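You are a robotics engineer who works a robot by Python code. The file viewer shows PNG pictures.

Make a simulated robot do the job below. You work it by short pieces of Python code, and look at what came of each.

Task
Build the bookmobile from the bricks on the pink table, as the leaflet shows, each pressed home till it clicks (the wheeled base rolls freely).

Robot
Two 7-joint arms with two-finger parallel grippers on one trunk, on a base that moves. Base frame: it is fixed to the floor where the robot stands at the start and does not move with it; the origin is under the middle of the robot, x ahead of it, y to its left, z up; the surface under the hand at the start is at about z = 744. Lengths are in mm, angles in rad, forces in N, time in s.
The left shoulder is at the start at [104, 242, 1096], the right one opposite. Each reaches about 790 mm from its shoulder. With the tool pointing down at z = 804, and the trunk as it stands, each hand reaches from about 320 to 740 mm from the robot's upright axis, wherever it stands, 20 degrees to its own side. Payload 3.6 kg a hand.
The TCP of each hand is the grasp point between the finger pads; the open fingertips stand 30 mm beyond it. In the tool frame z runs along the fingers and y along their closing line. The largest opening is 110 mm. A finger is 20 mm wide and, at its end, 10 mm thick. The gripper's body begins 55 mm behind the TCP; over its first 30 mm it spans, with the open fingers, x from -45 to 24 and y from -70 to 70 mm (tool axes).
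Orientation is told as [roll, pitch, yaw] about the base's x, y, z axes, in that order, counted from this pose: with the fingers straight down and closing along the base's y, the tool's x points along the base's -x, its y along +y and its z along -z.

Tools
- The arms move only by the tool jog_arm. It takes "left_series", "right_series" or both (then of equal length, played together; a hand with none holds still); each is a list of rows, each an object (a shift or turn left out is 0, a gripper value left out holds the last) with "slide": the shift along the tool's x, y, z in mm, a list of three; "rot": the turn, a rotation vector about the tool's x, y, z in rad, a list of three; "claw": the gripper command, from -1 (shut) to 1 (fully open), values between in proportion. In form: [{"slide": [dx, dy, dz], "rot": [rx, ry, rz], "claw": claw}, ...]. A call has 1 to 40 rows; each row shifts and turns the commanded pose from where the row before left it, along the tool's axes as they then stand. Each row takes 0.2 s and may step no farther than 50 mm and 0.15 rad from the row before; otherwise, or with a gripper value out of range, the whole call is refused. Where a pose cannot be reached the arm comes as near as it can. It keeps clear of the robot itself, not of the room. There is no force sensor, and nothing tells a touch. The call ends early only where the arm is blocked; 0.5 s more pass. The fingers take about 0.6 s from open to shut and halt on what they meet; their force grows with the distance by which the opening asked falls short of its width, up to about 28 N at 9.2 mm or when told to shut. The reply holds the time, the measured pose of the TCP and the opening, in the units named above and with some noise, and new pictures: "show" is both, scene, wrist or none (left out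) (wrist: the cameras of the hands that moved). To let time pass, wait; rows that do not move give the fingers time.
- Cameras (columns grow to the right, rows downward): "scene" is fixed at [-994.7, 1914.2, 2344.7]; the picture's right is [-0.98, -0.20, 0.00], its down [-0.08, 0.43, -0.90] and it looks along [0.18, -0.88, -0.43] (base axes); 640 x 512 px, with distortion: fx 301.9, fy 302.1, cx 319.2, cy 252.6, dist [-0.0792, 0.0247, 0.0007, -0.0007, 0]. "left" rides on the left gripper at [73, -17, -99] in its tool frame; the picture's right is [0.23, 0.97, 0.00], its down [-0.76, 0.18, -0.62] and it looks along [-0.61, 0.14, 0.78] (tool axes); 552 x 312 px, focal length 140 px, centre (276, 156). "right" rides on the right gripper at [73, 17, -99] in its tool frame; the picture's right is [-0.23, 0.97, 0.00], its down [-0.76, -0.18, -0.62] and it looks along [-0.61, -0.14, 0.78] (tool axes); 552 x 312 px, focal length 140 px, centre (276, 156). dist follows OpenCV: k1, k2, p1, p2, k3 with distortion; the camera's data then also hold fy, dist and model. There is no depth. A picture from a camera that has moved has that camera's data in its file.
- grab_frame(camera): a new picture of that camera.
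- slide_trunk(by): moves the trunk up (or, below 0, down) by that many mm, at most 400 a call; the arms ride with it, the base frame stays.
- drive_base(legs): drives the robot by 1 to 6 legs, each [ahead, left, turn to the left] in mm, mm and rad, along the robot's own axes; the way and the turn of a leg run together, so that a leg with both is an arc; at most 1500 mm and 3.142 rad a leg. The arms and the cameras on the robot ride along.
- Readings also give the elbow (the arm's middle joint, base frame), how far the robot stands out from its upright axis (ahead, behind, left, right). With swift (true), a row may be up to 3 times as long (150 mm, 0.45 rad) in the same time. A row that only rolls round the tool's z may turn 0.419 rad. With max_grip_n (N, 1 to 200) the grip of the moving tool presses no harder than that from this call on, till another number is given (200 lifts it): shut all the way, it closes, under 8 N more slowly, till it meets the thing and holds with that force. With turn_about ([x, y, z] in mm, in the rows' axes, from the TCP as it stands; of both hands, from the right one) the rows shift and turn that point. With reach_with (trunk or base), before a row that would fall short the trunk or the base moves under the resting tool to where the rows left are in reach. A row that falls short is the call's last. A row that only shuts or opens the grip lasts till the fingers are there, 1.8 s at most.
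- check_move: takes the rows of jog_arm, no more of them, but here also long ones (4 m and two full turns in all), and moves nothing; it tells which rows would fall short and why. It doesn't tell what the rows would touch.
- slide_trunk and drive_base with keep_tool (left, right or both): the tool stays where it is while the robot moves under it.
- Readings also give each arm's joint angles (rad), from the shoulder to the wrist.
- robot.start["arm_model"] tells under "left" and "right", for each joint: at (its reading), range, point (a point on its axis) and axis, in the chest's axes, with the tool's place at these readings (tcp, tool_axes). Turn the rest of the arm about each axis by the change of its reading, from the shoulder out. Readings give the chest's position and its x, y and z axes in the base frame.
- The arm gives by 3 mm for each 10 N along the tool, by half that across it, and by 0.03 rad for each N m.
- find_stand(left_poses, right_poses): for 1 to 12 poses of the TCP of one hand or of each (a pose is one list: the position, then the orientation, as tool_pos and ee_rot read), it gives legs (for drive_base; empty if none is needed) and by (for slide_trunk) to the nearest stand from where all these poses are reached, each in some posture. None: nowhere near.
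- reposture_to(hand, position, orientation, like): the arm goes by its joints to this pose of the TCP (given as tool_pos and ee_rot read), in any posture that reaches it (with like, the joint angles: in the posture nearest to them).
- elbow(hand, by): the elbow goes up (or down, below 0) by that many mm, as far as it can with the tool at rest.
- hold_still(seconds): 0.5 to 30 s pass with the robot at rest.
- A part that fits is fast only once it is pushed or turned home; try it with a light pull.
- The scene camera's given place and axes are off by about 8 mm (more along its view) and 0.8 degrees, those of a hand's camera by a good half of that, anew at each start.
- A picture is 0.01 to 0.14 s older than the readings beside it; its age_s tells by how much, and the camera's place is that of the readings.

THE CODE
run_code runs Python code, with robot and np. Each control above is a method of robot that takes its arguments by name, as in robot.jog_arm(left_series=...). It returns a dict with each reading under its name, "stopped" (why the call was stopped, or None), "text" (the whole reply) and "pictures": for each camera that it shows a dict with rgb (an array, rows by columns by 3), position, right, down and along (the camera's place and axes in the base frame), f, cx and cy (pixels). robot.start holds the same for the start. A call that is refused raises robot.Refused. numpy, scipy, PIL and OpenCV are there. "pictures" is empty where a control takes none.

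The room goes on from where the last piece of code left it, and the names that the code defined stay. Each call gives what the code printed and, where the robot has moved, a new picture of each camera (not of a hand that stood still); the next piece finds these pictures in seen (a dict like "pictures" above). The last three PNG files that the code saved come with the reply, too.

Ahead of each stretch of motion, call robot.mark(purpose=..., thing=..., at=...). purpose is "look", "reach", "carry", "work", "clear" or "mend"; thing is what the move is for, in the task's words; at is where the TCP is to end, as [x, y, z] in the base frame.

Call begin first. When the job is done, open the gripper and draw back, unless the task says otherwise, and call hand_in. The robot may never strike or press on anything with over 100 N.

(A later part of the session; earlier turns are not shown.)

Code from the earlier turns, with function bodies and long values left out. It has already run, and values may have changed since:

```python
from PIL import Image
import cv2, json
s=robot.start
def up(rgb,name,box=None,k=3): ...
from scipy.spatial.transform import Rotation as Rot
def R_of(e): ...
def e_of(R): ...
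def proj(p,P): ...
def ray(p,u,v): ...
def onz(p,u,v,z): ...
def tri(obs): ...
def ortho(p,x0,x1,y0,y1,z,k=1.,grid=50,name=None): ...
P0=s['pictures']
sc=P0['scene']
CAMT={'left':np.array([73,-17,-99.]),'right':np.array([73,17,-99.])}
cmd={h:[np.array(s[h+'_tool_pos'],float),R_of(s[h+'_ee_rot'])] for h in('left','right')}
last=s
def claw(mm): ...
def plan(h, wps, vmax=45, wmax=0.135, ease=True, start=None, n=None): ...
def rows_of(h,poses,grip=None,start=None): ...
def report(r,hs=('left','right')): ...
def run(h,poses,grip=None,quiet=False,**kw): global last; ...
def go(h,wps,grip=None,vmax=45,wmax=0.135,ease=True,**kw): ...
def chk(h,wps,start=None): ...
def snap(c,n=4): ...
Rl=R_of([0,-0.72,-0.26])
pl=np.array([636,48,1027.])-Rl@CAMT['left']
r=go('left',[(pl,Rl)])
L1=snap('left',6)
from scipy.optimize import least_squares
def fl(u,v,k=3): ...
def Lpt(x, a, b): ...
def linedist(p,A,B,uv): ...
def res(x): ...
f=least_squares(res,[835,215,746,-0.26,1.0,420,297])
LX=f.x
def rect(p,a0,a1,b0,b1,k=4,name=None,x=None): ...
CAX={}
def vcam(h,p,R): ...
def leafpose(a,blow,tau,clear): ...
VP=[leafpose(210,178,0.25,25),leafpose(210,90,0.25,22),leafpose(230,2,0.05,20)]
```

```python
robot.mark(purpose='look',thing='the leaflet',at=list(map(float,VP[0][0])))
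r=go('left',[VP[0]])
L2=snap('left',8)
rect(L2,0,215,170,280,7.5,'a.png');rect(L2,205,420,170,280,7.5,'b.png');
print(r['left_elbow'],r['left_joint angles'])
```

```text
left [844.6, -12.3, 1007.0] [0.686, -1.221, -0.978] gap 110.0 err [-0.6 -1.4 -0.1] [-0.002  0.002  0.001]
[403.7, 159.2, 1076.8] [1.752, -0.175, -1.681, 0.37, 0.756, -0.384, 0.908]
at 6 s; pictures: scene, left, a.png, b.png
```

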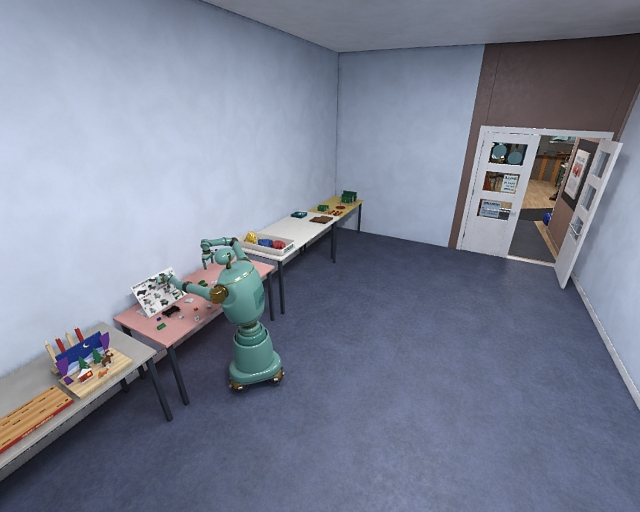

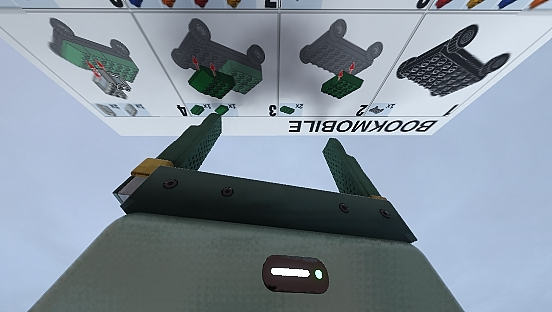

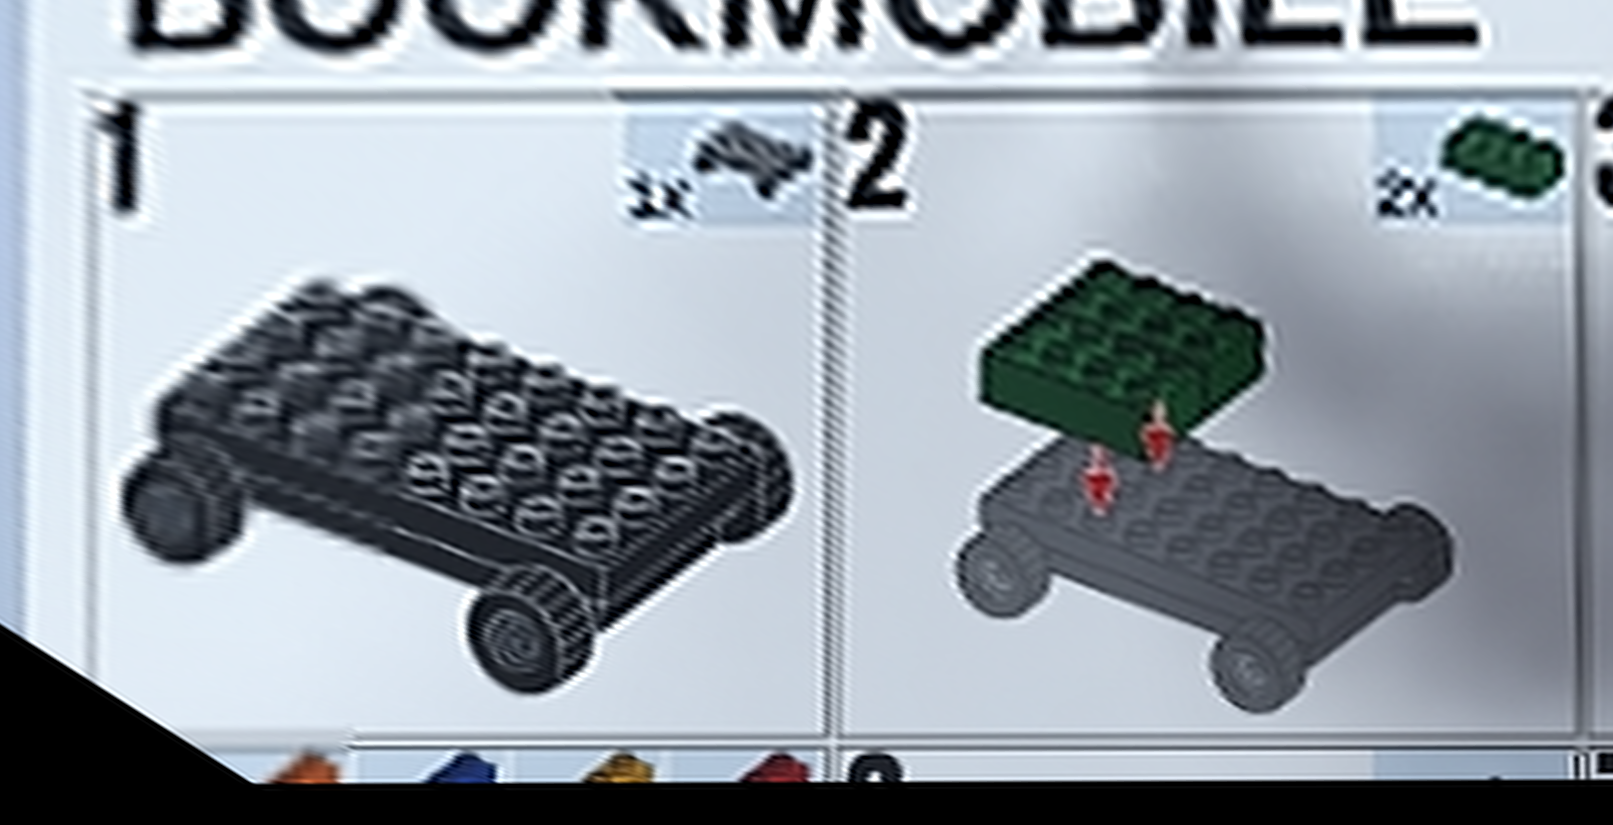

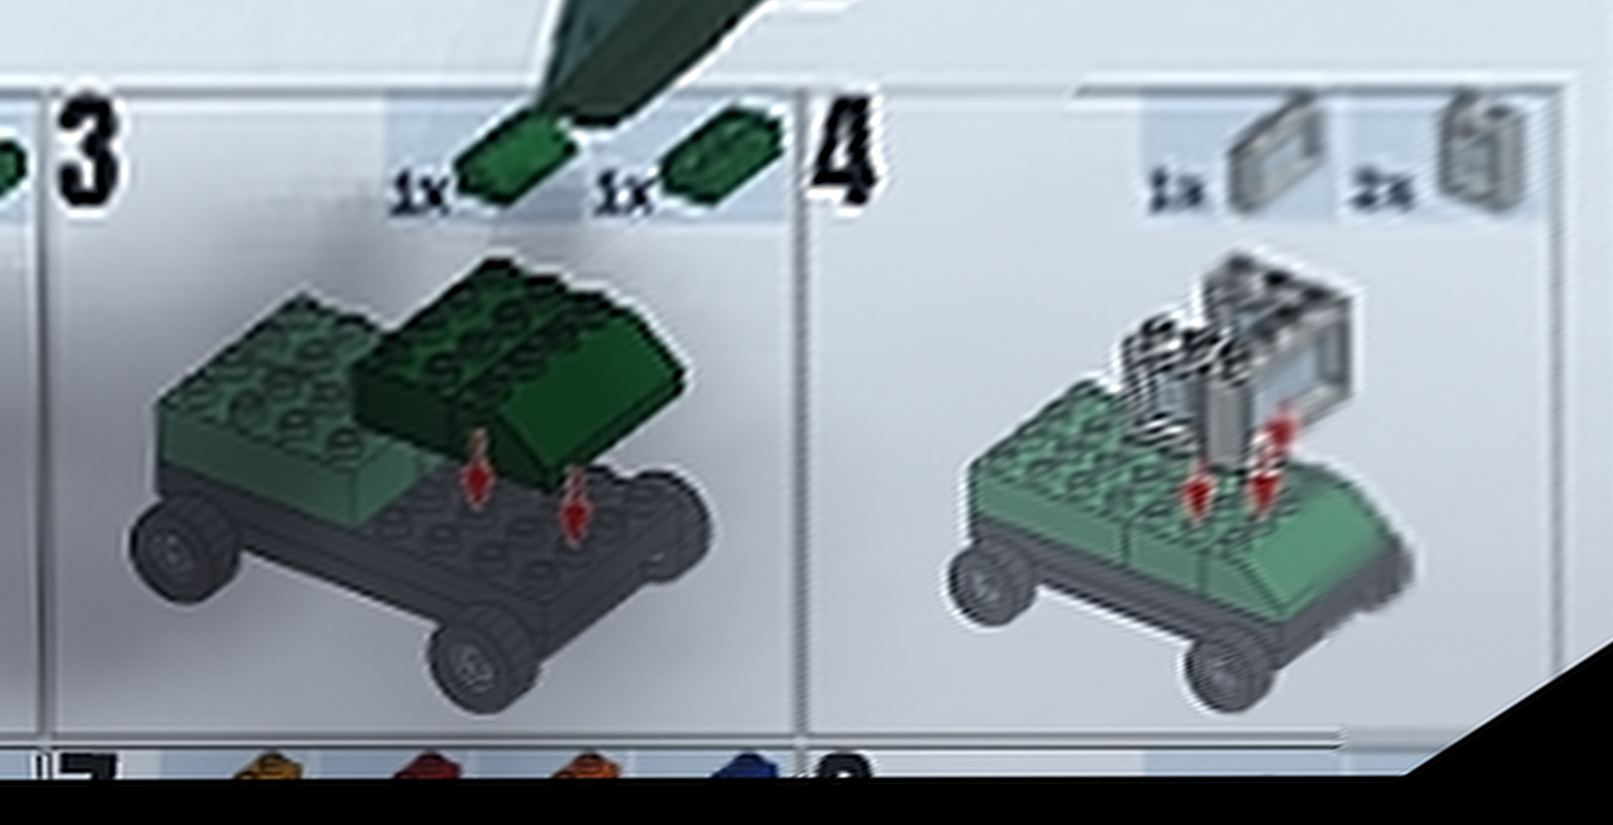

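```python
robot.mark(purpose='look',thing='the leaflet',at=list(map(float,VP[1][0])))
r=go('left',[VP[1]])
L3=snap('left',8)
rect(L3,0,215,82,190,7.5,'a.png');rect(L3,205,420,82,190,7.5,'b.png');
print(r['left_elbow'],r['left_joint angles'])
```

```text
left [804.1, -0.2, 928.2] [0.69, -1.226, -0.98] gap 110.0 err [-1.7  0.1 -1.2] [-0.005 -0.002  0.003]
[409.7, 231.4, 1032.4] [1.604, 0.059, -1.63, 0.85, 0.257, -0.625, 1.428]
at 7 s; pictures: scene, left, a.png, b.png
```

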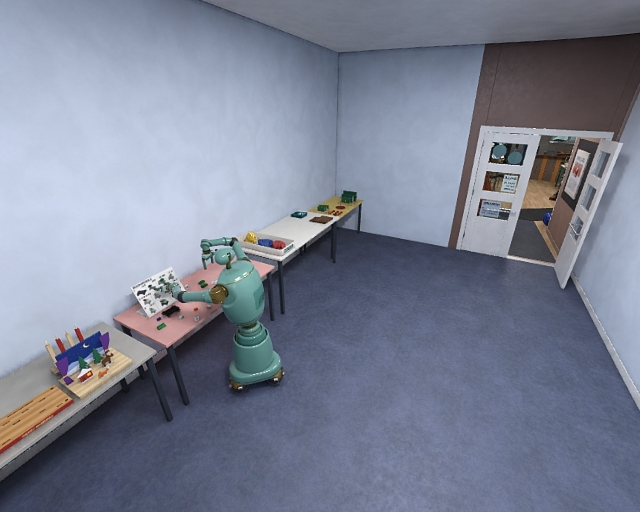

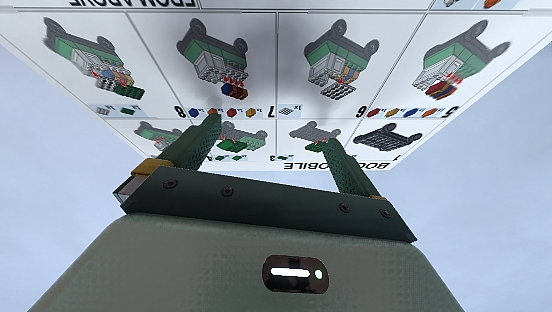

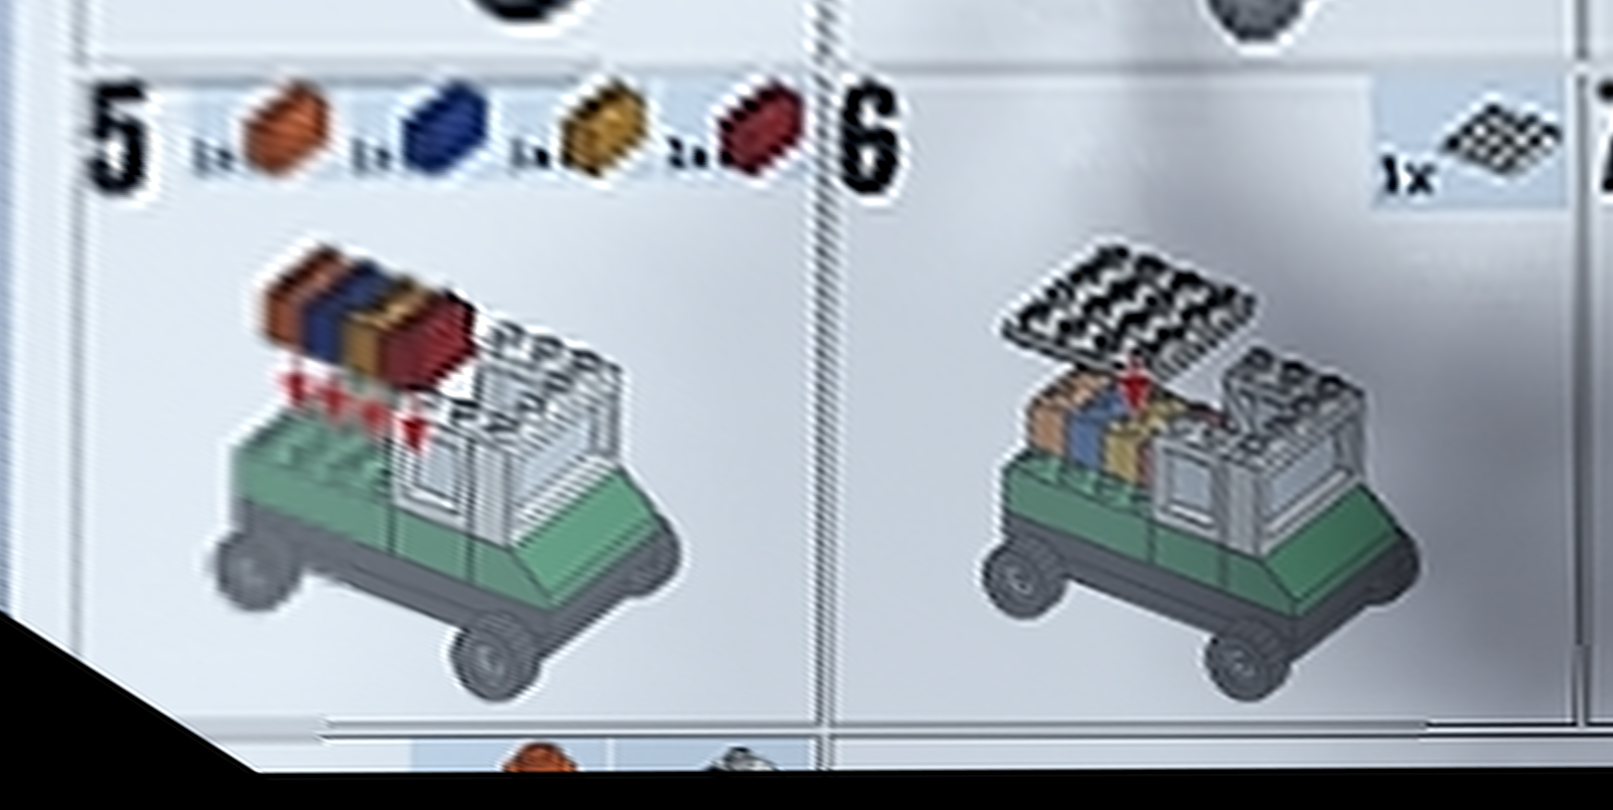

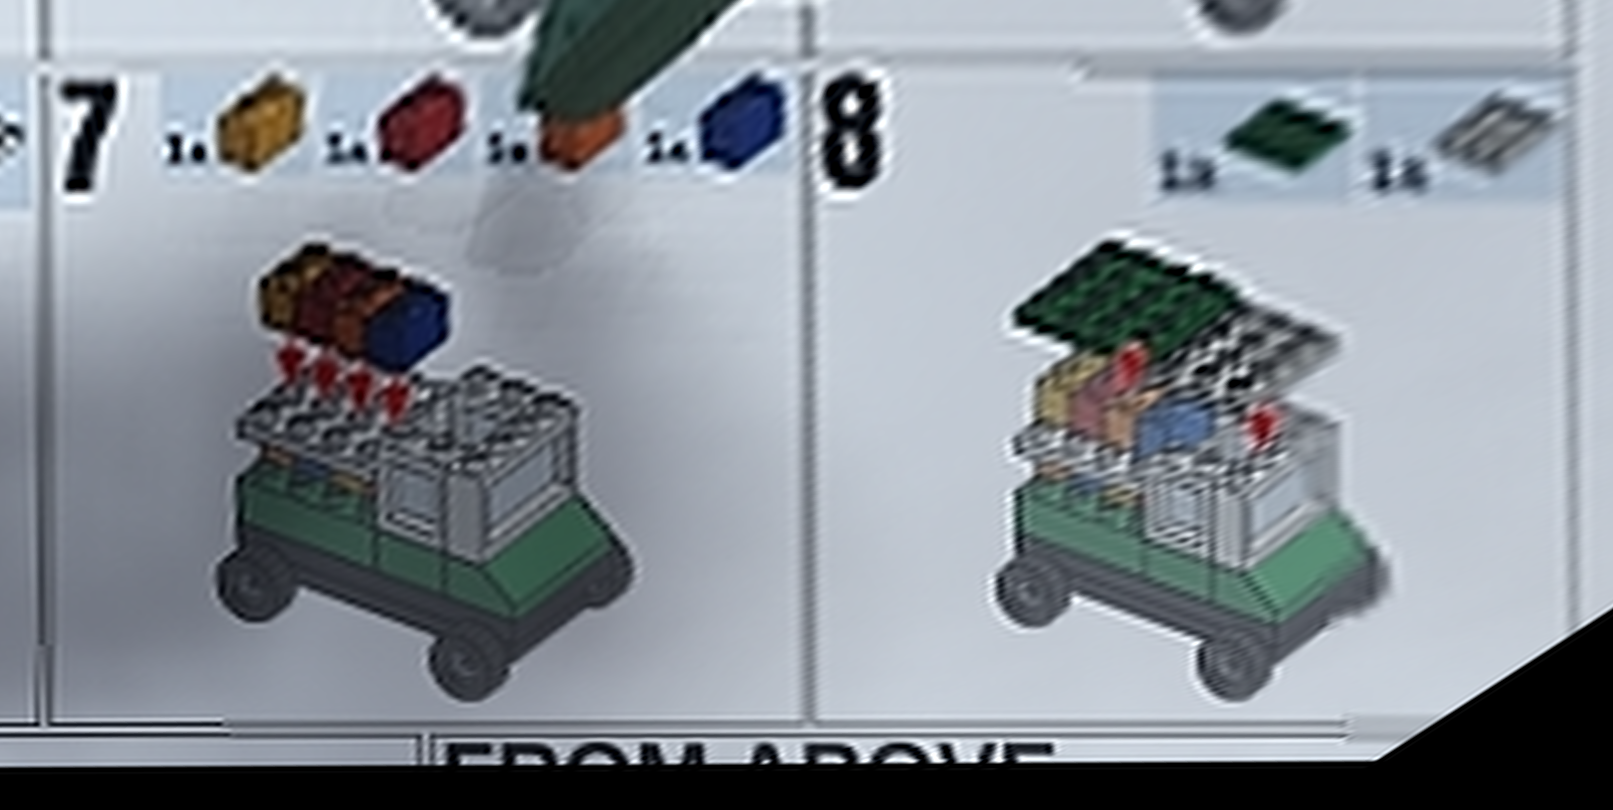

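```python
VP[2]=leafpose(210,0,0.05,20)
robot.mark(purpose='look',thing='the leaflet',at=list(map(float,VP[2][0])))
r=go('left',[VP[2]])
L4=snap('left',8)
rect(L4,0,260,-4,100,6.2,'a.png');rect(L4,205,420,-4,100,7.5,'b.png');
print(r['left_elbow'],r['left_joint angles'])
```

```text
left [772.3, 7.3, 857.7] [0.421, -1.053, -0.737] gap 110.0 err [-0.9 -1.1 -0.1] [-0.     0.002  0.001]
[408.6, 244.8, 1018.1] [1.571, 0.103, -1.707, 0.948, 0.518, -0.702, 1.309]
at 8 s; pictures: scene, left, a.png, b.png
```

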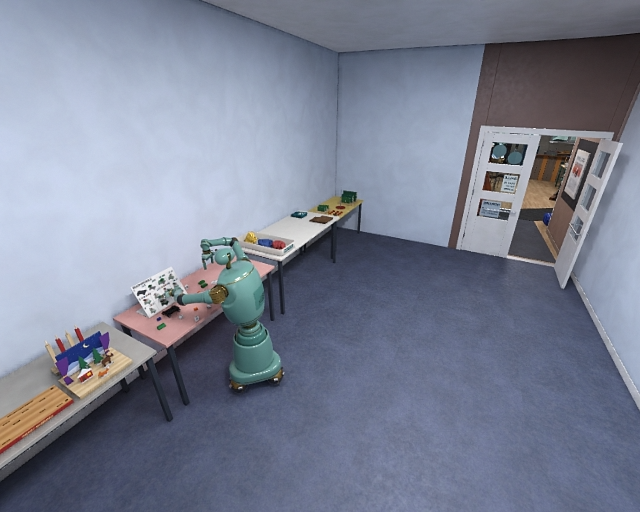

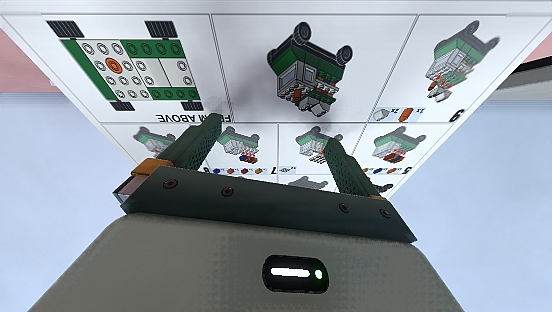

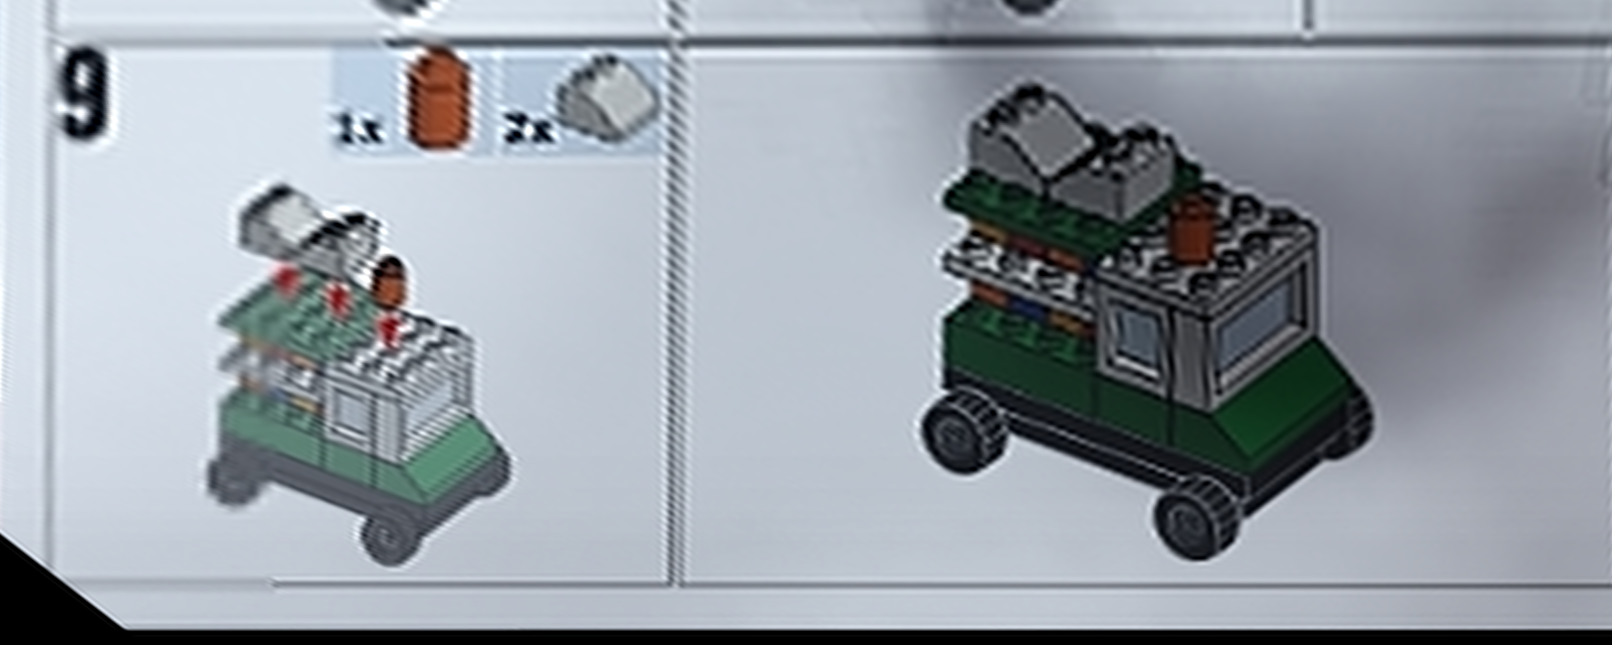

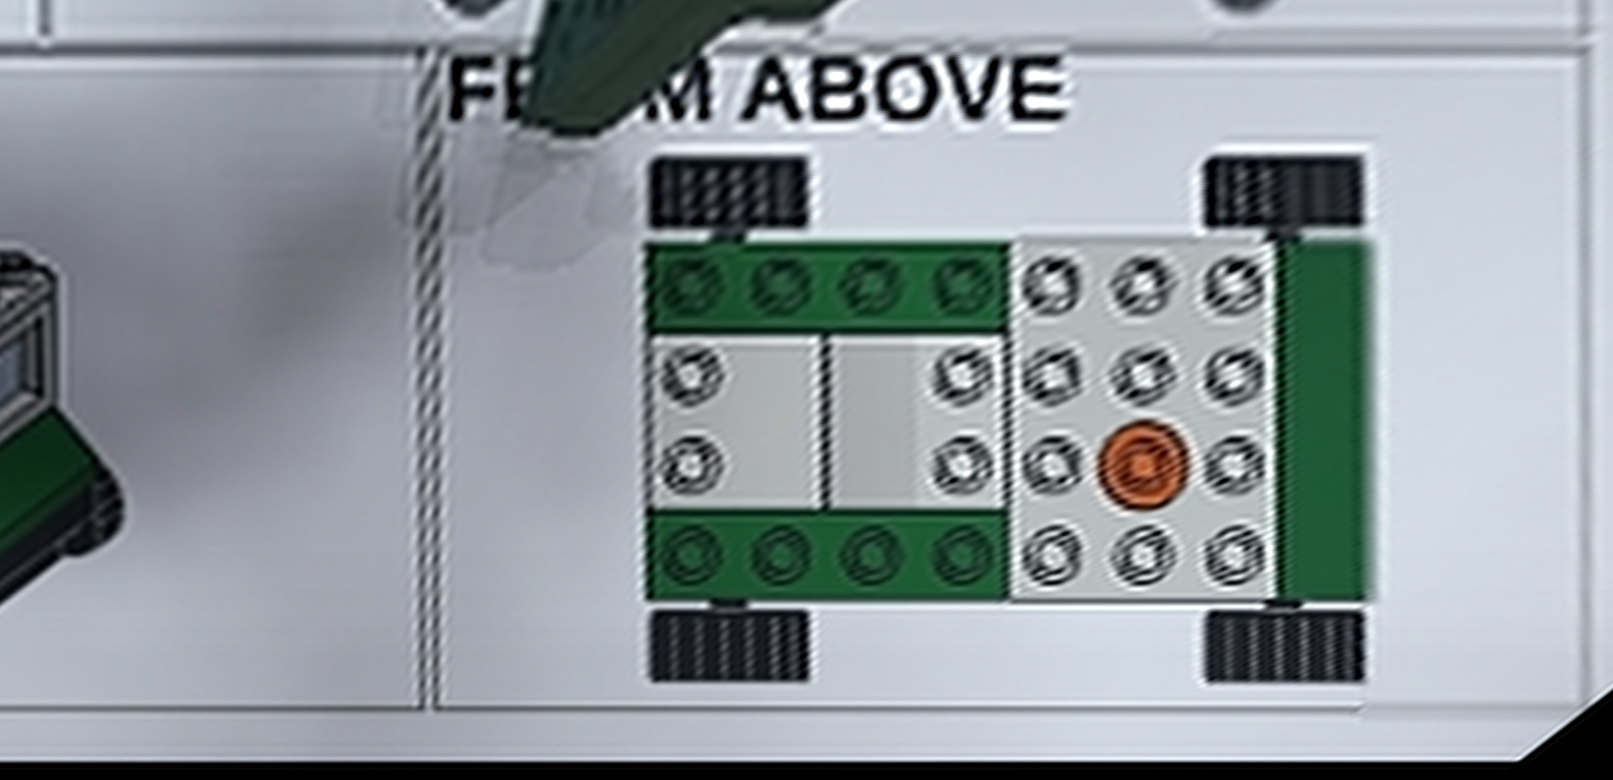

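```python
import pickle
pickle.dump(dict(P0=P0,L=[L1,L2,L3,L4],LX=LX),open('leaf.pkl','wb'))
ZT=744.
def ps(x,y,yaw,z=778): return [x,y,z,0,0,yaw]
Lp=[ps(645,295,-0.3),ps(732,215,-0.5),ps(700,105,-1.87),ps(560,143,-1.6),ps(500,18,-0.6),ps(410,145,-0.3),ps(402,-43,-0.5),ps(642,-97,-1.5),ps(505,-115,-0.26,810),ps(505,-115,-0.26,930)]
Rp=[ps(617,-228,-0.2),ps(795,-283,-0.2,800),ps(637,-358,-0.26),ps(697,-410,-0.26),ps(245,-480,-0.26),ps(325,-320,-0.3),ps(470,-590,0),ps(410,-595,-0.7),ps(505,-115,-0.26,810),ps(505,-115,1.31,810),ps(505,-115,-0.26,930)]
t=robot.find_stand(left_poses=Lp,right_poses=Rp);print(t['text'])
t=robot.find_stand(right_poses=[Rp[1]]);print(t['text'])
t=robot.find_stand(right_poses=[Rp[3]]);print(t['text'])
t=robot.find_stand(left_poses=Lp);print(t['text'])
R1=snap('right',8);S1=snap('scene',8)
up(S1['rgb'],'a.png',(150,220,320,400),6)
```

```text
legs: None
by: None
legs: [[225.0, 0.0, 0.0]]
by: 0.0
legs: [[150.0, -75.0, 0.0]]
by: 0.0
legs: [[150.0, 0.0, 0.0], [0.0, 0.0, -0.524]]
by: 100.0
at 8 s; pictures: scene, a.png
```

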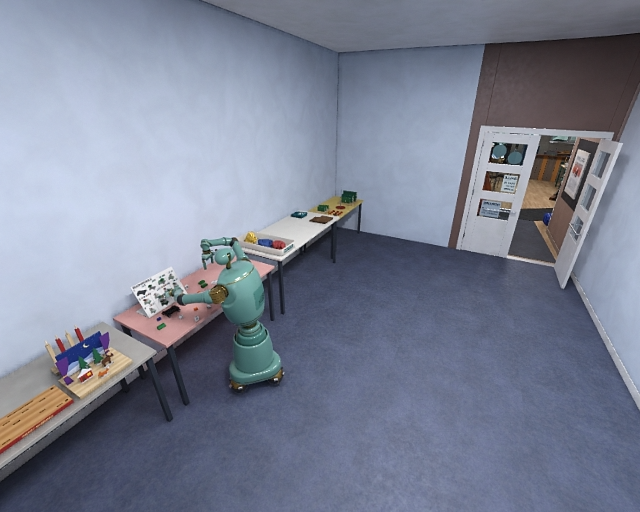

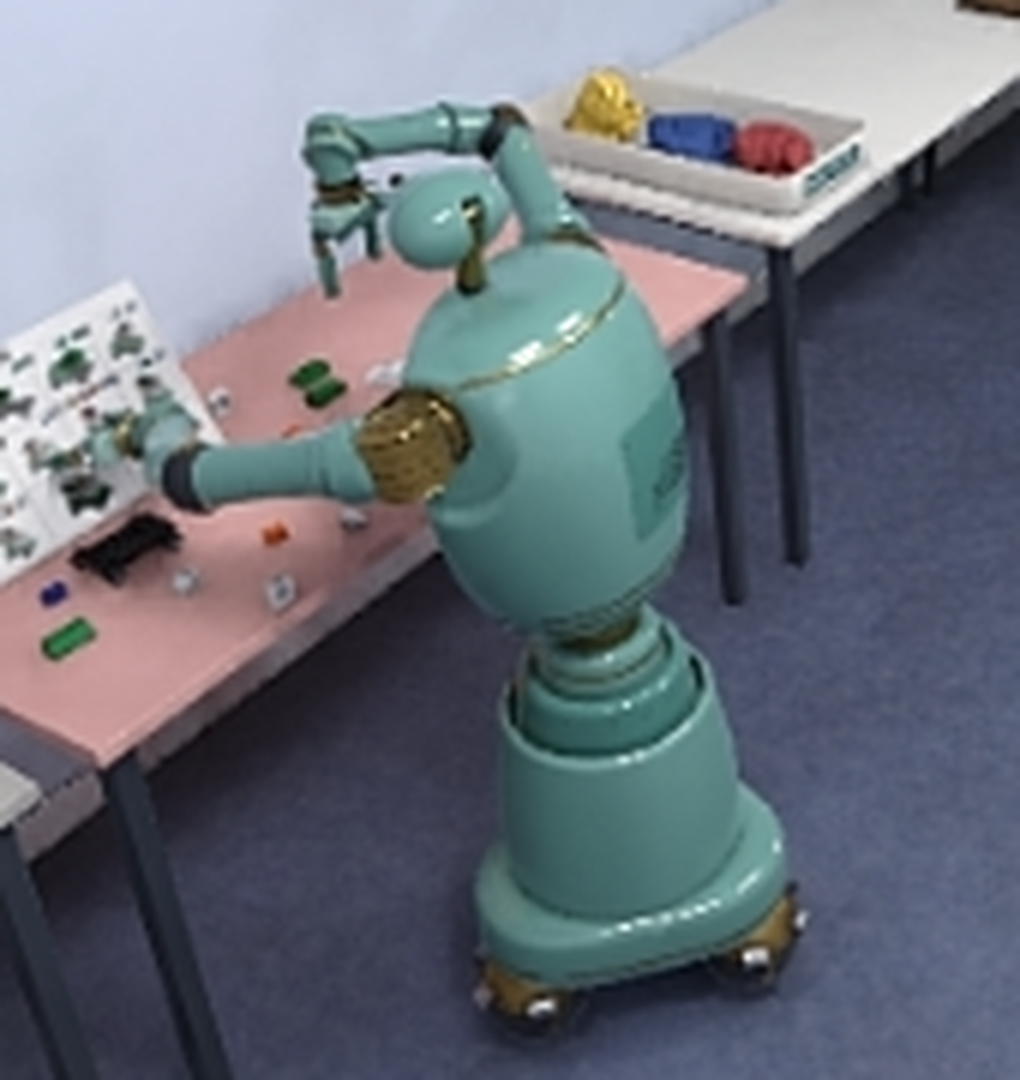

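```python
AM=s['arm_model']
def fk(h,q):
    m=AM[h];R=np.eye(3);t=np.zeros(3);pts=[];axs=[]
    for i in range(7):
        a=np.array(m['axis'][i]);a/=np.linalg.norm(a);c=np.array(m['point'][i])
        pts.append(R@c+t);axs.append(R@a)
        Ri=Rot.from_rotvec(a*(q[i]-m['at'][i])).as_matrix()
        t=R@(c-Ri@c)+t;R=R@Ri
    return R@np.array(m['tcp'])+t,R@np.array(m['tool_axes']).T,np.array(pts),np.array(axs)
def chest(r): return np.array(r['chest position']),np.array(r['chest axes']).T
cp,cR=chest(last)
for h in('left','right'):
    p,R,pts,_=fk(h,last[h+'_joint angles']);print(cR@p+cp,last[h+'_tool_pos'],e_of(cR@R))
TY=-0.26
def virt(pose,d,b=0,turn=TY):
    # pose as seen if the robot had driven d along the table normal, b to the left and turned
    o=Rot.from_euler('z',TY).apply([d,b,0]);Q=Rot.from_euler('z',-turn).as_matrix()
    return Q@(np.array(pose[:3],float)-o),Q@R_of(pose[3:])
for d in(100,140):
  for nm,po in[('win2',ps(795,-283,-0.26,795)),('win2 90',ps(795,-283,1.31,795)),('greenb',ps(697,-410,-0.26))]:
    p,R=virt(po,d);print(d,nm,p.round())
    print(robot.check_move(right_series=rows_of('right',plan('right',[(p+[0,0,80],R),(p,R)])))['text'])
im=cv2.resize(S1['rgb'][220:400,150:320],None,fx=6,fy=6,interpolation=cv2.INTER_CUBIC)
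for z in range(0,1300,100):
    for x in(0,100,200):
        u,v=(proj(S1,[x,0,z])[0]-[150,220])*6;cv2.circle(im,(int(u),int(v)),3,(255,0,0),-1)
        if x==0: cv2.putText(im,str(z),(int(u)+5,int(v)),0,0.5,(255,255,0),1)
Image.fromarray(im).save('a.png')
```

```text
[772.46992424   7.82838091 853.28210148] [772.3, 7.3, 857.7] [ 0.42480577 -1.05323452 -0.74139367]
[ 442.05009223 -216.78357359 1091.63794566] [442.2, -217.9, 1096.0] [-0.00104224  0.00048228  0.00218191]
100 win2 [741. -69. 795.]
right hand would fall short: row 8, 9, 10, 11 (row 8: joint 7 at its end (1 is at the shoulder); short by 16.0 mm and 0.0 rad; the last pose is in reach with the trunk moved by -150.0 mm; with reach_with the robot looks for a place from which the rows are in reach)
100 win2 90 [741. -69. 795.]
right hand would fall short: row 4, 5, 6, 7, 8, 9, 10, 11, 12, 13 (row 4: joint 7 at its end (1 is at the shoulder); short by 34.0 mm and 0.157 rad; the last pose is in reach with the trunk moved by -150.0 mm; with reach_with the robot looks for a place from which the rows are in reach)
100 greenb [ 679. -217.  778.]
right hand would fall short: row 8, 9 (row 8: joint 7 at its end (1 is at the shoulder); short by 30.0 mm and 0.0 rad; another posture of the arm reaches the last pose; with reach_with the robot looks for a place from which the rows are in reach)
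140 win2 [701. -69. 795.]
right hand would fall short: row 9, 10 (row 9: joint 7 at its end (1 is at the shoulder); short by 39.0 mm and 0.0 rad; the last pose is in reach with the trunk moved by -150.0 mm; with reach_with the robot looks for a place from which the rows are in reach)
140 win2 90 [701. -69. 795.]
right hand would fall short: row 4, 5, 6, 7, 8, 9, 10, 11, 12, 13 (row 4: joint 7 at its end (1 is at the shoulder); short by 30.0 mm and 0.14 rad; the last pose is in reach with the trunk moved by -150.0 mm; with reach_with the robot looks for a place from which the rows are in reach)
140 greenb [ 639. -217.  778.]
every row is in reach
at 8 s; pictures: scene, a.png
```

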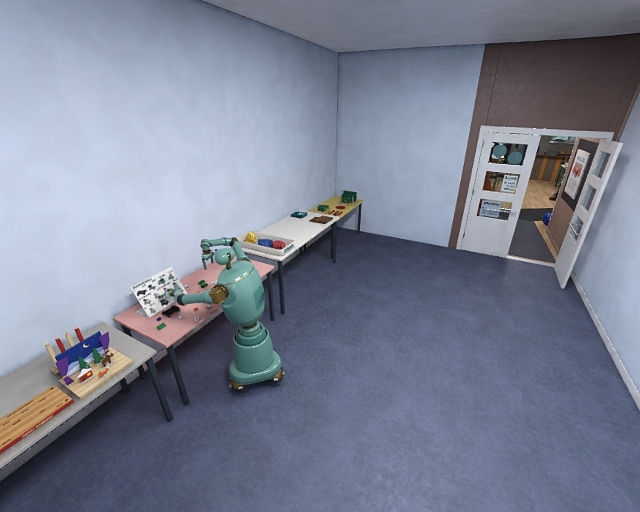

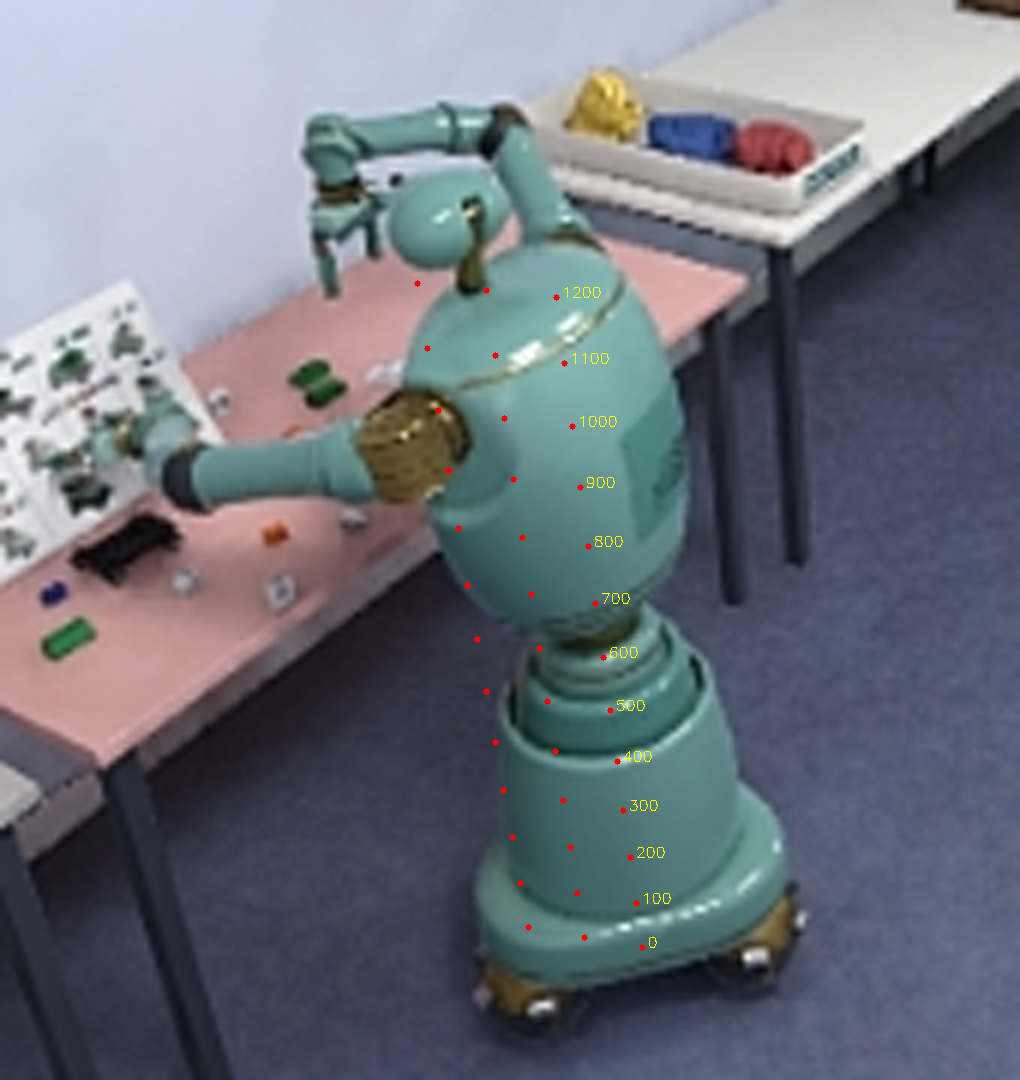

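```python
def Rz(y): return R_of([0,0,y])
def sync(r):
    for h in('left','right'): cmd[h]=[np.array(r[h+'_tool_pos'],float),R_of(r[h+'_ee_rot'])]
p1=np.array([647,118,885.])
chk('left',[(p1,Rz(-1.85))])
robot.mark(purpose='reach',thing='the wheeled base',at=[700,104,885])
r=go('left',[(p1,Rz(-1.85))])
L5=snap('left',6)
r=robot.drive_base(legs=[[53,-14,0]]);last=r;print(r['text'])
L6=snap('left',6);R2=snap('right',6)
up(L6['rgb'],'a.png',(100,0,450,200),4.5)
```

```text
every row is in reach
left [646.5, 117.6, 884.8] [-0.003, 0.0, -1.85] gap 110.0 err [-0.5 -0.4 -0.2] [0.001 0.003 0.   ]
time_s: 13.1
left_tool_pos: [698.7, 103.4, 884.0]
left_ee_rot: [-0.002, 0.0, -1.85]
left_finger_gap: 110.0
left_joint angles: [1.923, 0.222, -1.918, 0.99, 2.337, -1.635, -0.642]
left_elbow: [465.8, 268.7, 1124.9]
right_tool_pos: [492.9, -231.0, 1095.4]
right_ee_rot: [0.0, 0.0, 0.0]
right_finger_gap: 110.0
right_joint angles: [2.32, 0.859, -1.578, 1.946, -1.922, 2.251, -2.812]
right_elbow: [356.1, -472.6, 1202.9]
trunk travel left (down, up): [-213.0, 550.0]
robot x, y, heading: [49.8, -15.2, 0.0]
stands out: [716.0, 306.0, 360.0, 522.0]
chest position: [137.7, -14.8, 1104.1]
chest axes: [[0.9717, -0.0001, -0.2364], [0.0001, 1.0, -0.0001], [0.2364, 0.0001, 0.9717]]
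at 13 s; pictures: scene, right, left, a.png
```

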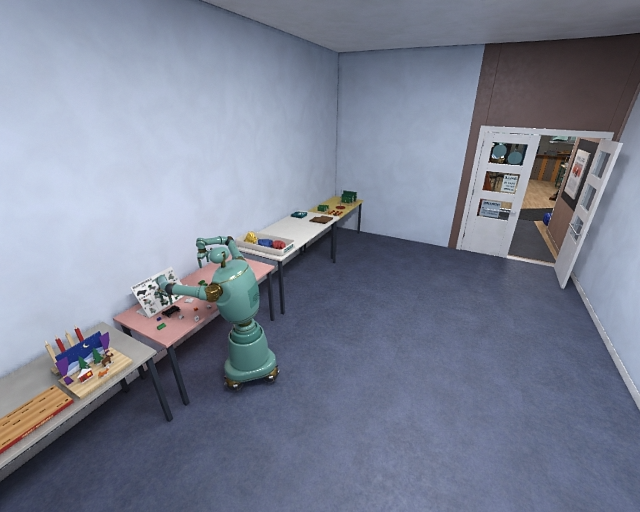

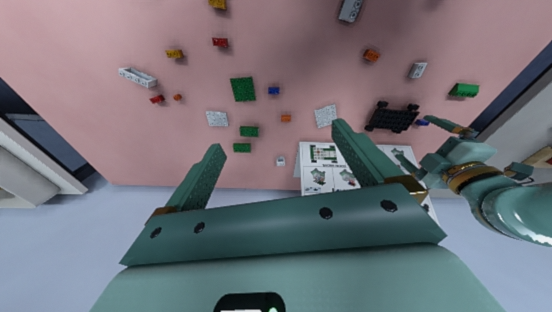

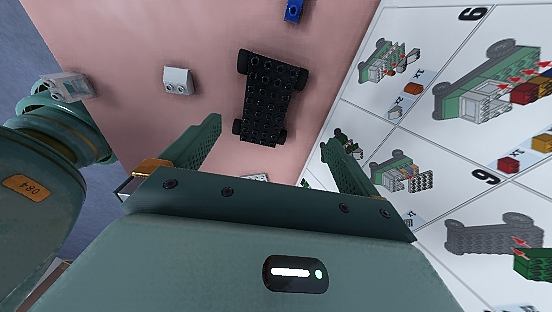

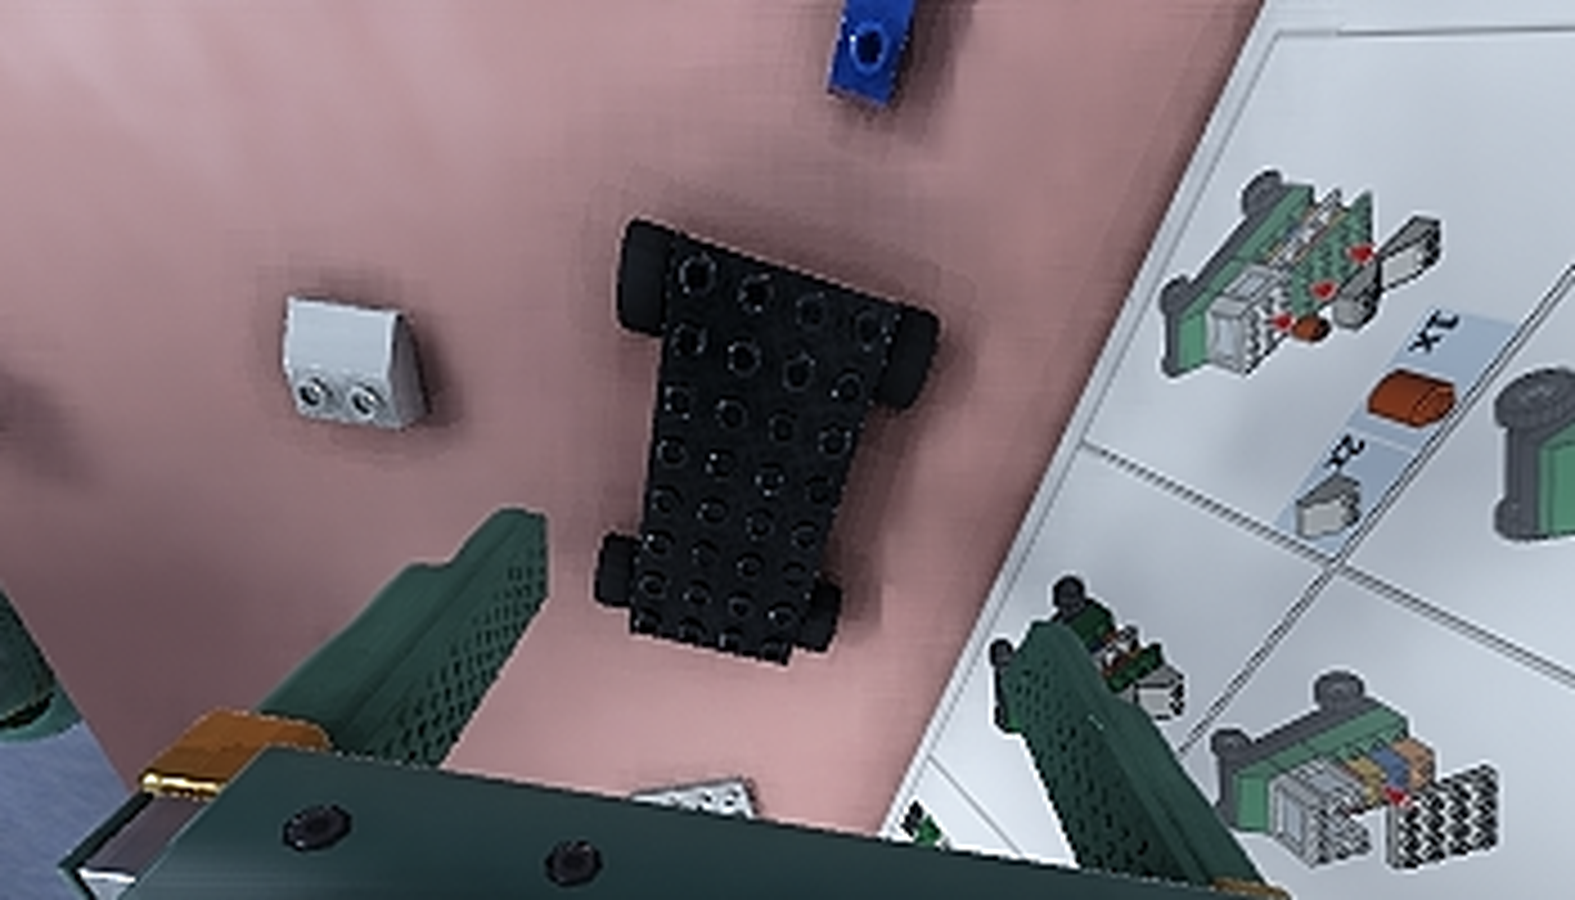

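```python
src=r'''
import numpy as np, cv2
from scipy.spatial.transform import Rotation as Rot
from scipy.spatial import ConvexHull
from scipy.ndimage import map_coordinates, gaussian_filter
from scipy.optimize import least_squares
from PIL import Image
PIT=16.;BH=19.2;PH=6.4;SR=4.8;SH=3.6
def prism(prof,y0,y1):
    # profile in (x,z), extruded along y
    n=len(prof);V=np.array([[x,y,z] for y in(y0,y1) for x,z in prof],float)
    E=[(i,(i+1)%n) for i in range(n)]+[(n+i,n+(i+1)%n) for i in range(n)]+[(i,n+i) for i in range(n)]
    eq=np.unique(np.round(ConvexHull(V).equations,6),axis=0)
    return dict(t='poly',V=V,E=E,eq=eq)
def box(x0,x1,y0,y1,z0,z1): return prism([(x0,z0),(x1,z0),(x1,z1),(x0,z1)],y0,y1)
def cyl(c,ax,r,h,stud=False):
    c=np.array(c,float);ax=np.array(ax,float);a=np.cross(ax,[1,0,0]);a/=np.linalg.norm(a);b=np.cross(ax,a)
    th=np.arange(12)*np.pi/6
    N=np.outer(np.cos(th),a)+np.outer(np.sin(th),b)
    eq=np.r_[np.c_[N,-(N@c)-r*0.96],[np.r_[ax,-(ax@c)-h]],[np.r_[-ax,ax@c]]]
    return dict(t='cyl',c=c,ax=ax,a=a,b=b,r=r,h=h,eq=eq,stud=stud)
def studs(xs,ys,z): return [cyl([x,y,z],[0,0,1],SR,SH,True) for x in xs for y in ys]
def gridc(n): return (np.arange(n)-(n-1)/2)*PIT
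def brick(nx,ny,h,g=0.1): return [box(-nx*8+g,nx*8-g,-ny*8+g,ny*8-g,0,h)]+studs(gridc(nx),gridc(ny),h)
def slope(ny,lip=3.4,g=0.1): # falls toward +x
    return [prism([(-16+g,0),(16-g,0),(16-g,lip),(0,BH),(-16+g,BH)],-ny*8+g,ny*8-g)]+studs([-8],gridc(ny),BH)
def roundb(): return [cyl([0,0,0],[0,0,1],7.9,BH)]+studs([0],[0],BH)
def chassis(H=26.,hb=10.,wr=14.,ax=49.2,w0=34.,ww=12.6):
    P=[box(-63.9,63.9,-31.9,31.9,hb,H)]+studs(gridc(8),gridc(4),H)
    for x in(-ax,ax):
        P+=[cyl([x,w0,wr],[0,1,0],wr,ww),cyl([x,-w0,wr],[0,-1,0],wr,ww)]
    return P
def TT(p,R=None,yaw=None):
    T=np.eye(4);T[:3,3]=p
    if R is not None: T[:3,:3]=R
    if yaw is not None: T[:3,:3]=Rot.from_euler('z',yaw).as_matrix()
    return T
def ap(T,X): return np.asarray(X)@T[:3,:3].T+T[:3,3]
def camT(p): return TT(p['position'],np.c_[p['right'],p['down'],p['along']])
def pj(C,X,f=140.3):
    Y=(np.atleast_2d(X)-C[:3,3])@C[:3,:3];z=np.maximum(Y[:,2],1e-3)
    return np.c_[276+f*Y[:,0]/z,156+f*Y[:,1]/z]
def samples(prims,eye,ds=2.5,use_studs=True):
    # edge points (local), tangents, index of primitive, is-stud flag
    X=[];D=[];I=[];S=[]
    for k,q in enumerate(prims):
        if q.get('noedge'): continue
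        if q['t']=='poly':
            for i,j in q['E']:
                a,b=q['V'][i],q['V'][j];L=np.linalg.norm(b-a)
                if L<3: continue
                n=max(int((L-3)/ds),1);t=(1.5+(np.arange(n)+.5)/n*(L-3))/L
                X.append(a+np.outer(t,b-a));D.append(np.tile((b-a)/L,(n,1)));I+=[k]*n;S+=[0]*n
        else:
            if q['stud'] and not use_studs: continue
            n=max(int(2*np.pi*q['r']/ds),10);th=np.arange(n)*2*np.pi/n
            N=np.outer(np.cos(th),q['a'])+np.outer(np.sin(th),q['b']);Tn=np.cross(q['ax'],N)
            for h in([q['h']] if q['stud'] else [0,q['h']]):
                X.append(q['c']+q['r']*N+h*q['ax']);D.append(Tn);I+=[k]*n;S+=[int(q['stud'])]*n
            if not q['stud']:
                e=eye-q['c'];ea,eb=e@q['a'],e@q['b'];d=np.hypot(ea,eb)
                if d>q['r']:
                    for sg in(-1,1):
                        t0=np.arctan2(eb,ea)+sg*np.arccos(q['r']/d);m=max(int(q['h']/ds)-1,2)
                        X.append(q['c']+q['r']*(np.cos(t0)*q['a']+np.sin(t0)*q['b'])+np.outer((np.arange(m)+1)/(m+1)*q['h'],q['ax']));D.append(np.tile(q['ax'],(m,1)));I+=[k]*m;S+=[0]*m
    if not X: return np.zeros((0,3)),np.zeros((0,3)),np.zeros(0,int),np.zeros(0,int)
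    return np.vstack(X),np.vstack(D),np.array(I),np.array(S)
def hidden(Xw,eye,objs,eps=0.15):
    hid=np.zeros(len(Xw),bool)
    for prims,T in objs:
        Ti=np.linalg.inv(T);X=ap(Ti,Xw);e=ap(Ti,eye);d=e-X
        for q in prims:
            eq=q['eq'];f0=X@eq[:,:3].T+eq[:,3]+eps-q.get('grow',0);fd=d@eq[:,:3].T
            with np.errstate(divide='ignore',invalid='ignore'): t=-f0/fd
            lo=np.where(fd<0,t,-np.inf).max(1);hi=np.where(fd>0,t,np.inf).min(1)
            hid|=(np.maximum(lo,0)<np.minimum(hi,1))
    return hid
def vis_edges(C,objs,occ=(),ds=2.5,use_studs=True):
    out=[];eye=C[:3,3]
    for prims,T in objs:
        X,D,I,S=samples(prims,ap(np.linalg.inv(T),eye),ds,use_studs)
        Xw=ap(T,X);uv=pj(C,Xw)
        ok=(uv[:,0]>3)&(uv[:,0]<549)&(uv[:,1]>3)&(uv[:,1]<309)&((Xw-eye)@C[:3,2]>5)
        X,D,I,S,Xw=X[ok],D[ok],I[ok],S[ok],Xw[ok]
        ok=~hidden(Xw,eye,list(objs)+list(occ))
        out.append((X[ok],D[ok],I[ok],S[ok]))
    return out
def overlay(rgb,C,objs,occ=(),boxx=None,k=6,name=None,gam=1.0,use_studs=True,side=False,ds=0.8,pad=12):
    ve=vis_edges(C,objs,occ,ds,use_studs);UV=[pj(C,ap(T,v[0])) for v,(p,T) in zip(ve,objs)]
    if boxx is None:
        A=np.vstack(UV);boxx=(max(int(A[:,0].min())-pad,0),max(int(A[:,1].min())-pad,0),min(int(A[:,0].max())+pad,552),min(int(A[:,1].max())+pad,312))
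    x0,y0,x1,y1=boxx
    if k is None: k=min((780 if side else 1500)/(x1-x0),1000/(y1-y0))
    c=(255*(rgb[y0:y1,x0:x1]/255.)**gam).astype(np.uint8)
    im=cv2.resize(c,(int(round((x1-x0)*k)),int(round((y1-y0)*k))),interpolation=cv2.INTER_CUBIC);raw=im.copy()
    kx=im.shape[1]/(x1-x0);ky=im.shape[0]/(y1-y0)
    cols=[(255,255,0),(0,255,255),(255,0,255),(255,120,0)]
    for n,uv in enumerate(UV):
        for u,v in uv: cv2.circle(im,(int((u-x0)*kx),int((v-y0)*ky)),1,cols[n%4],-1)
    if side: im=np.hstack([raw,im])
    if name: Image.fromarray(im).save(name)
    return im
def prep(rgb,gam=0.7):
    return [np.ascontiguousarray(255*(rgb[:,:,c]/255.)**gam) for c in range(3)]
def search(ch,uv,nrm,tng,rng):
    ts=np.arange(-rng-0.75,rng+0.76,0.25)
    g=0
    for c in ch:
        pr=0
        for o in(-0.7,0,0.7):
            P=uv[:,None,:]+ts[None,:,None]*nrm[:,None,:]+o*tng[:,None,:]-0.5
            pr=pr+map_coordinates(c,[P[...,1],P[...,0]],order=1,mode='nearest')/3
        g=g+(pr[:,4:]-pr[:,:-4])**2
    g=np.sqrt(g/3);t=ts[2:-2]
    pk=(g[:,1:-1]>=g[:,:-2])&(g[:,1:-1]>g[:,2:])
    sc=np.where(pk,g[:,1:-1]*np.exp(-0.5*(t[1:-1]/(0.8*rng))**2),0);j=sc.argmax(1)+1;i=np.arange(len(uv))
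    a,b,c=g[i,j-1],g[i,j],g[i,j+1];dl=0.5*(a-c)/np.minimum(a-2*b+c,-1e-6)
    return t[j]+0.25*np.clip(dl,-1,1),np.where(sc.max(1)>0,b,0)
def efit(x0,build,imgs,prior=None,rngs=(4,2.5,1.5,1.2),use_studs=True,gmin=6,studw=0.4,verbose=True,ds=2.0):
    # build(x) -> per image (C, [(prims,T)...], occluders); prims must keep their shape
    x=np.array(x0,float);chs=[prep(im) for im in imgs]
    for rng in rngs:
        B=build(x);M=[]
        for (C,objs,occ),ch in zip(B,chs):
            m=[]
            for (X,D,I,S),(pr,T) in zip(vis_edges(C,objs,occ,ds,use_studs),objs):
                if len(X)==0: m.append(None);continue
                uv=pj(C,ap(T,X));tg=pj(C,ap(T,X+0.1*D))-uv;ln=np.linalg.norm(tg,axis=1);tg/=ln[:,None];nr=np.c_[-tg[:,1],tg[:,0]]
                off,g=search(ch,uv,nr,tg,rng);ok=g>gmin
                w=np.sqrt(np.minimum(g/30,1)*np.minimum(ln*10*ds/2,1))*np.where(S>0,studw,1)
                m.append((X[ok],(uv+off[:,None]*nr)[ok],nr[ok],w[ok]))
            M.append(m)
        def res(x,split=False):
            r=[]
            for (C,objs,occ),m in zip(build(x),M):
                for (pr,T),q in zip(objs,m):
                    if q is None: r.append(np.zeros(0));continue
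                    e=((pj(C,ap(T,q[0]))-q[1])*q[2]).sum(1);sc=0.25*rng
                    r.append(e if split else q[3]*np.sign(e)*sc*np.sqrt(np.log1p((e/sc)**2))/0.6)
            if split: return r
            if prior is not None: r.append(np.asarray(prior(x),float))
            return np.concatenate(r)
        f=least_squares(res,x,x_scale='jac',max_nfev=15);x=f.x
    try: sd=np.sqrt(np.diag(np.linalg.inv(f.jac.T@f.jac)))
    except Exception: sd=x*0
    if verbose: print('fit',np.round(x,3).tolist(),'\n sd',np.round(sd,3).tolist(),'\n n,med',[(len(e),round(float(np.median(abs(e))),2)) for e in res(x,True) if len(e)])
    return x
'''
open('bk.py','w').write(src);exec(src)
def z45(u,v): return (100+u/4.5,v/4.5)
# stud centres in L6 as a first guess
pts={( -56,-24):(697,273),(-56,24):(868,328),(40,-24):(652,587),(40,24):(780,613),(-8,-24):(672,452),(-8,24):(818,489)}
def res(x):
    T=TT([x[0],x[1],x[2]],yaw=x[3]);return np.concatenate([proj(L6,ap(T,[a,b,0]))[0]-z45(*uv) for (a,b),uv in pts.items()])
f=least_squares(res,[700,105,775,-1.85]);print(f.x,f.fun.round(1))
xb=f.x
CH=chassis();Tb=TT([xb[0],xb[1],xb[2]-SH-26],yaw=xb[3])
overlay(L6['rgb'],camT(L6),[(CH,Tb)],k=None,name='a.png',gam=0.55,side=True)
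overlay(L5['rgb'],camT(L5),[(CH,Tb)],k=None,name='b.png',gam=0.55,side=True)
overlay(R2['rgb'],camT(R2),[(CH,Tb)],k=None,name='c.png',gam=0.55,side=True,use_studs=False);
```

```text
[681.74099818 103.73352708 779.67287216  -1.88435564] [ 0.1  0.1 -0.2 -0.2  0.  -0.6  0.3  0.4 -0.1 -0.1  0.   0.5]
at 13 s; pictures: a.png, b.png, c.png
```

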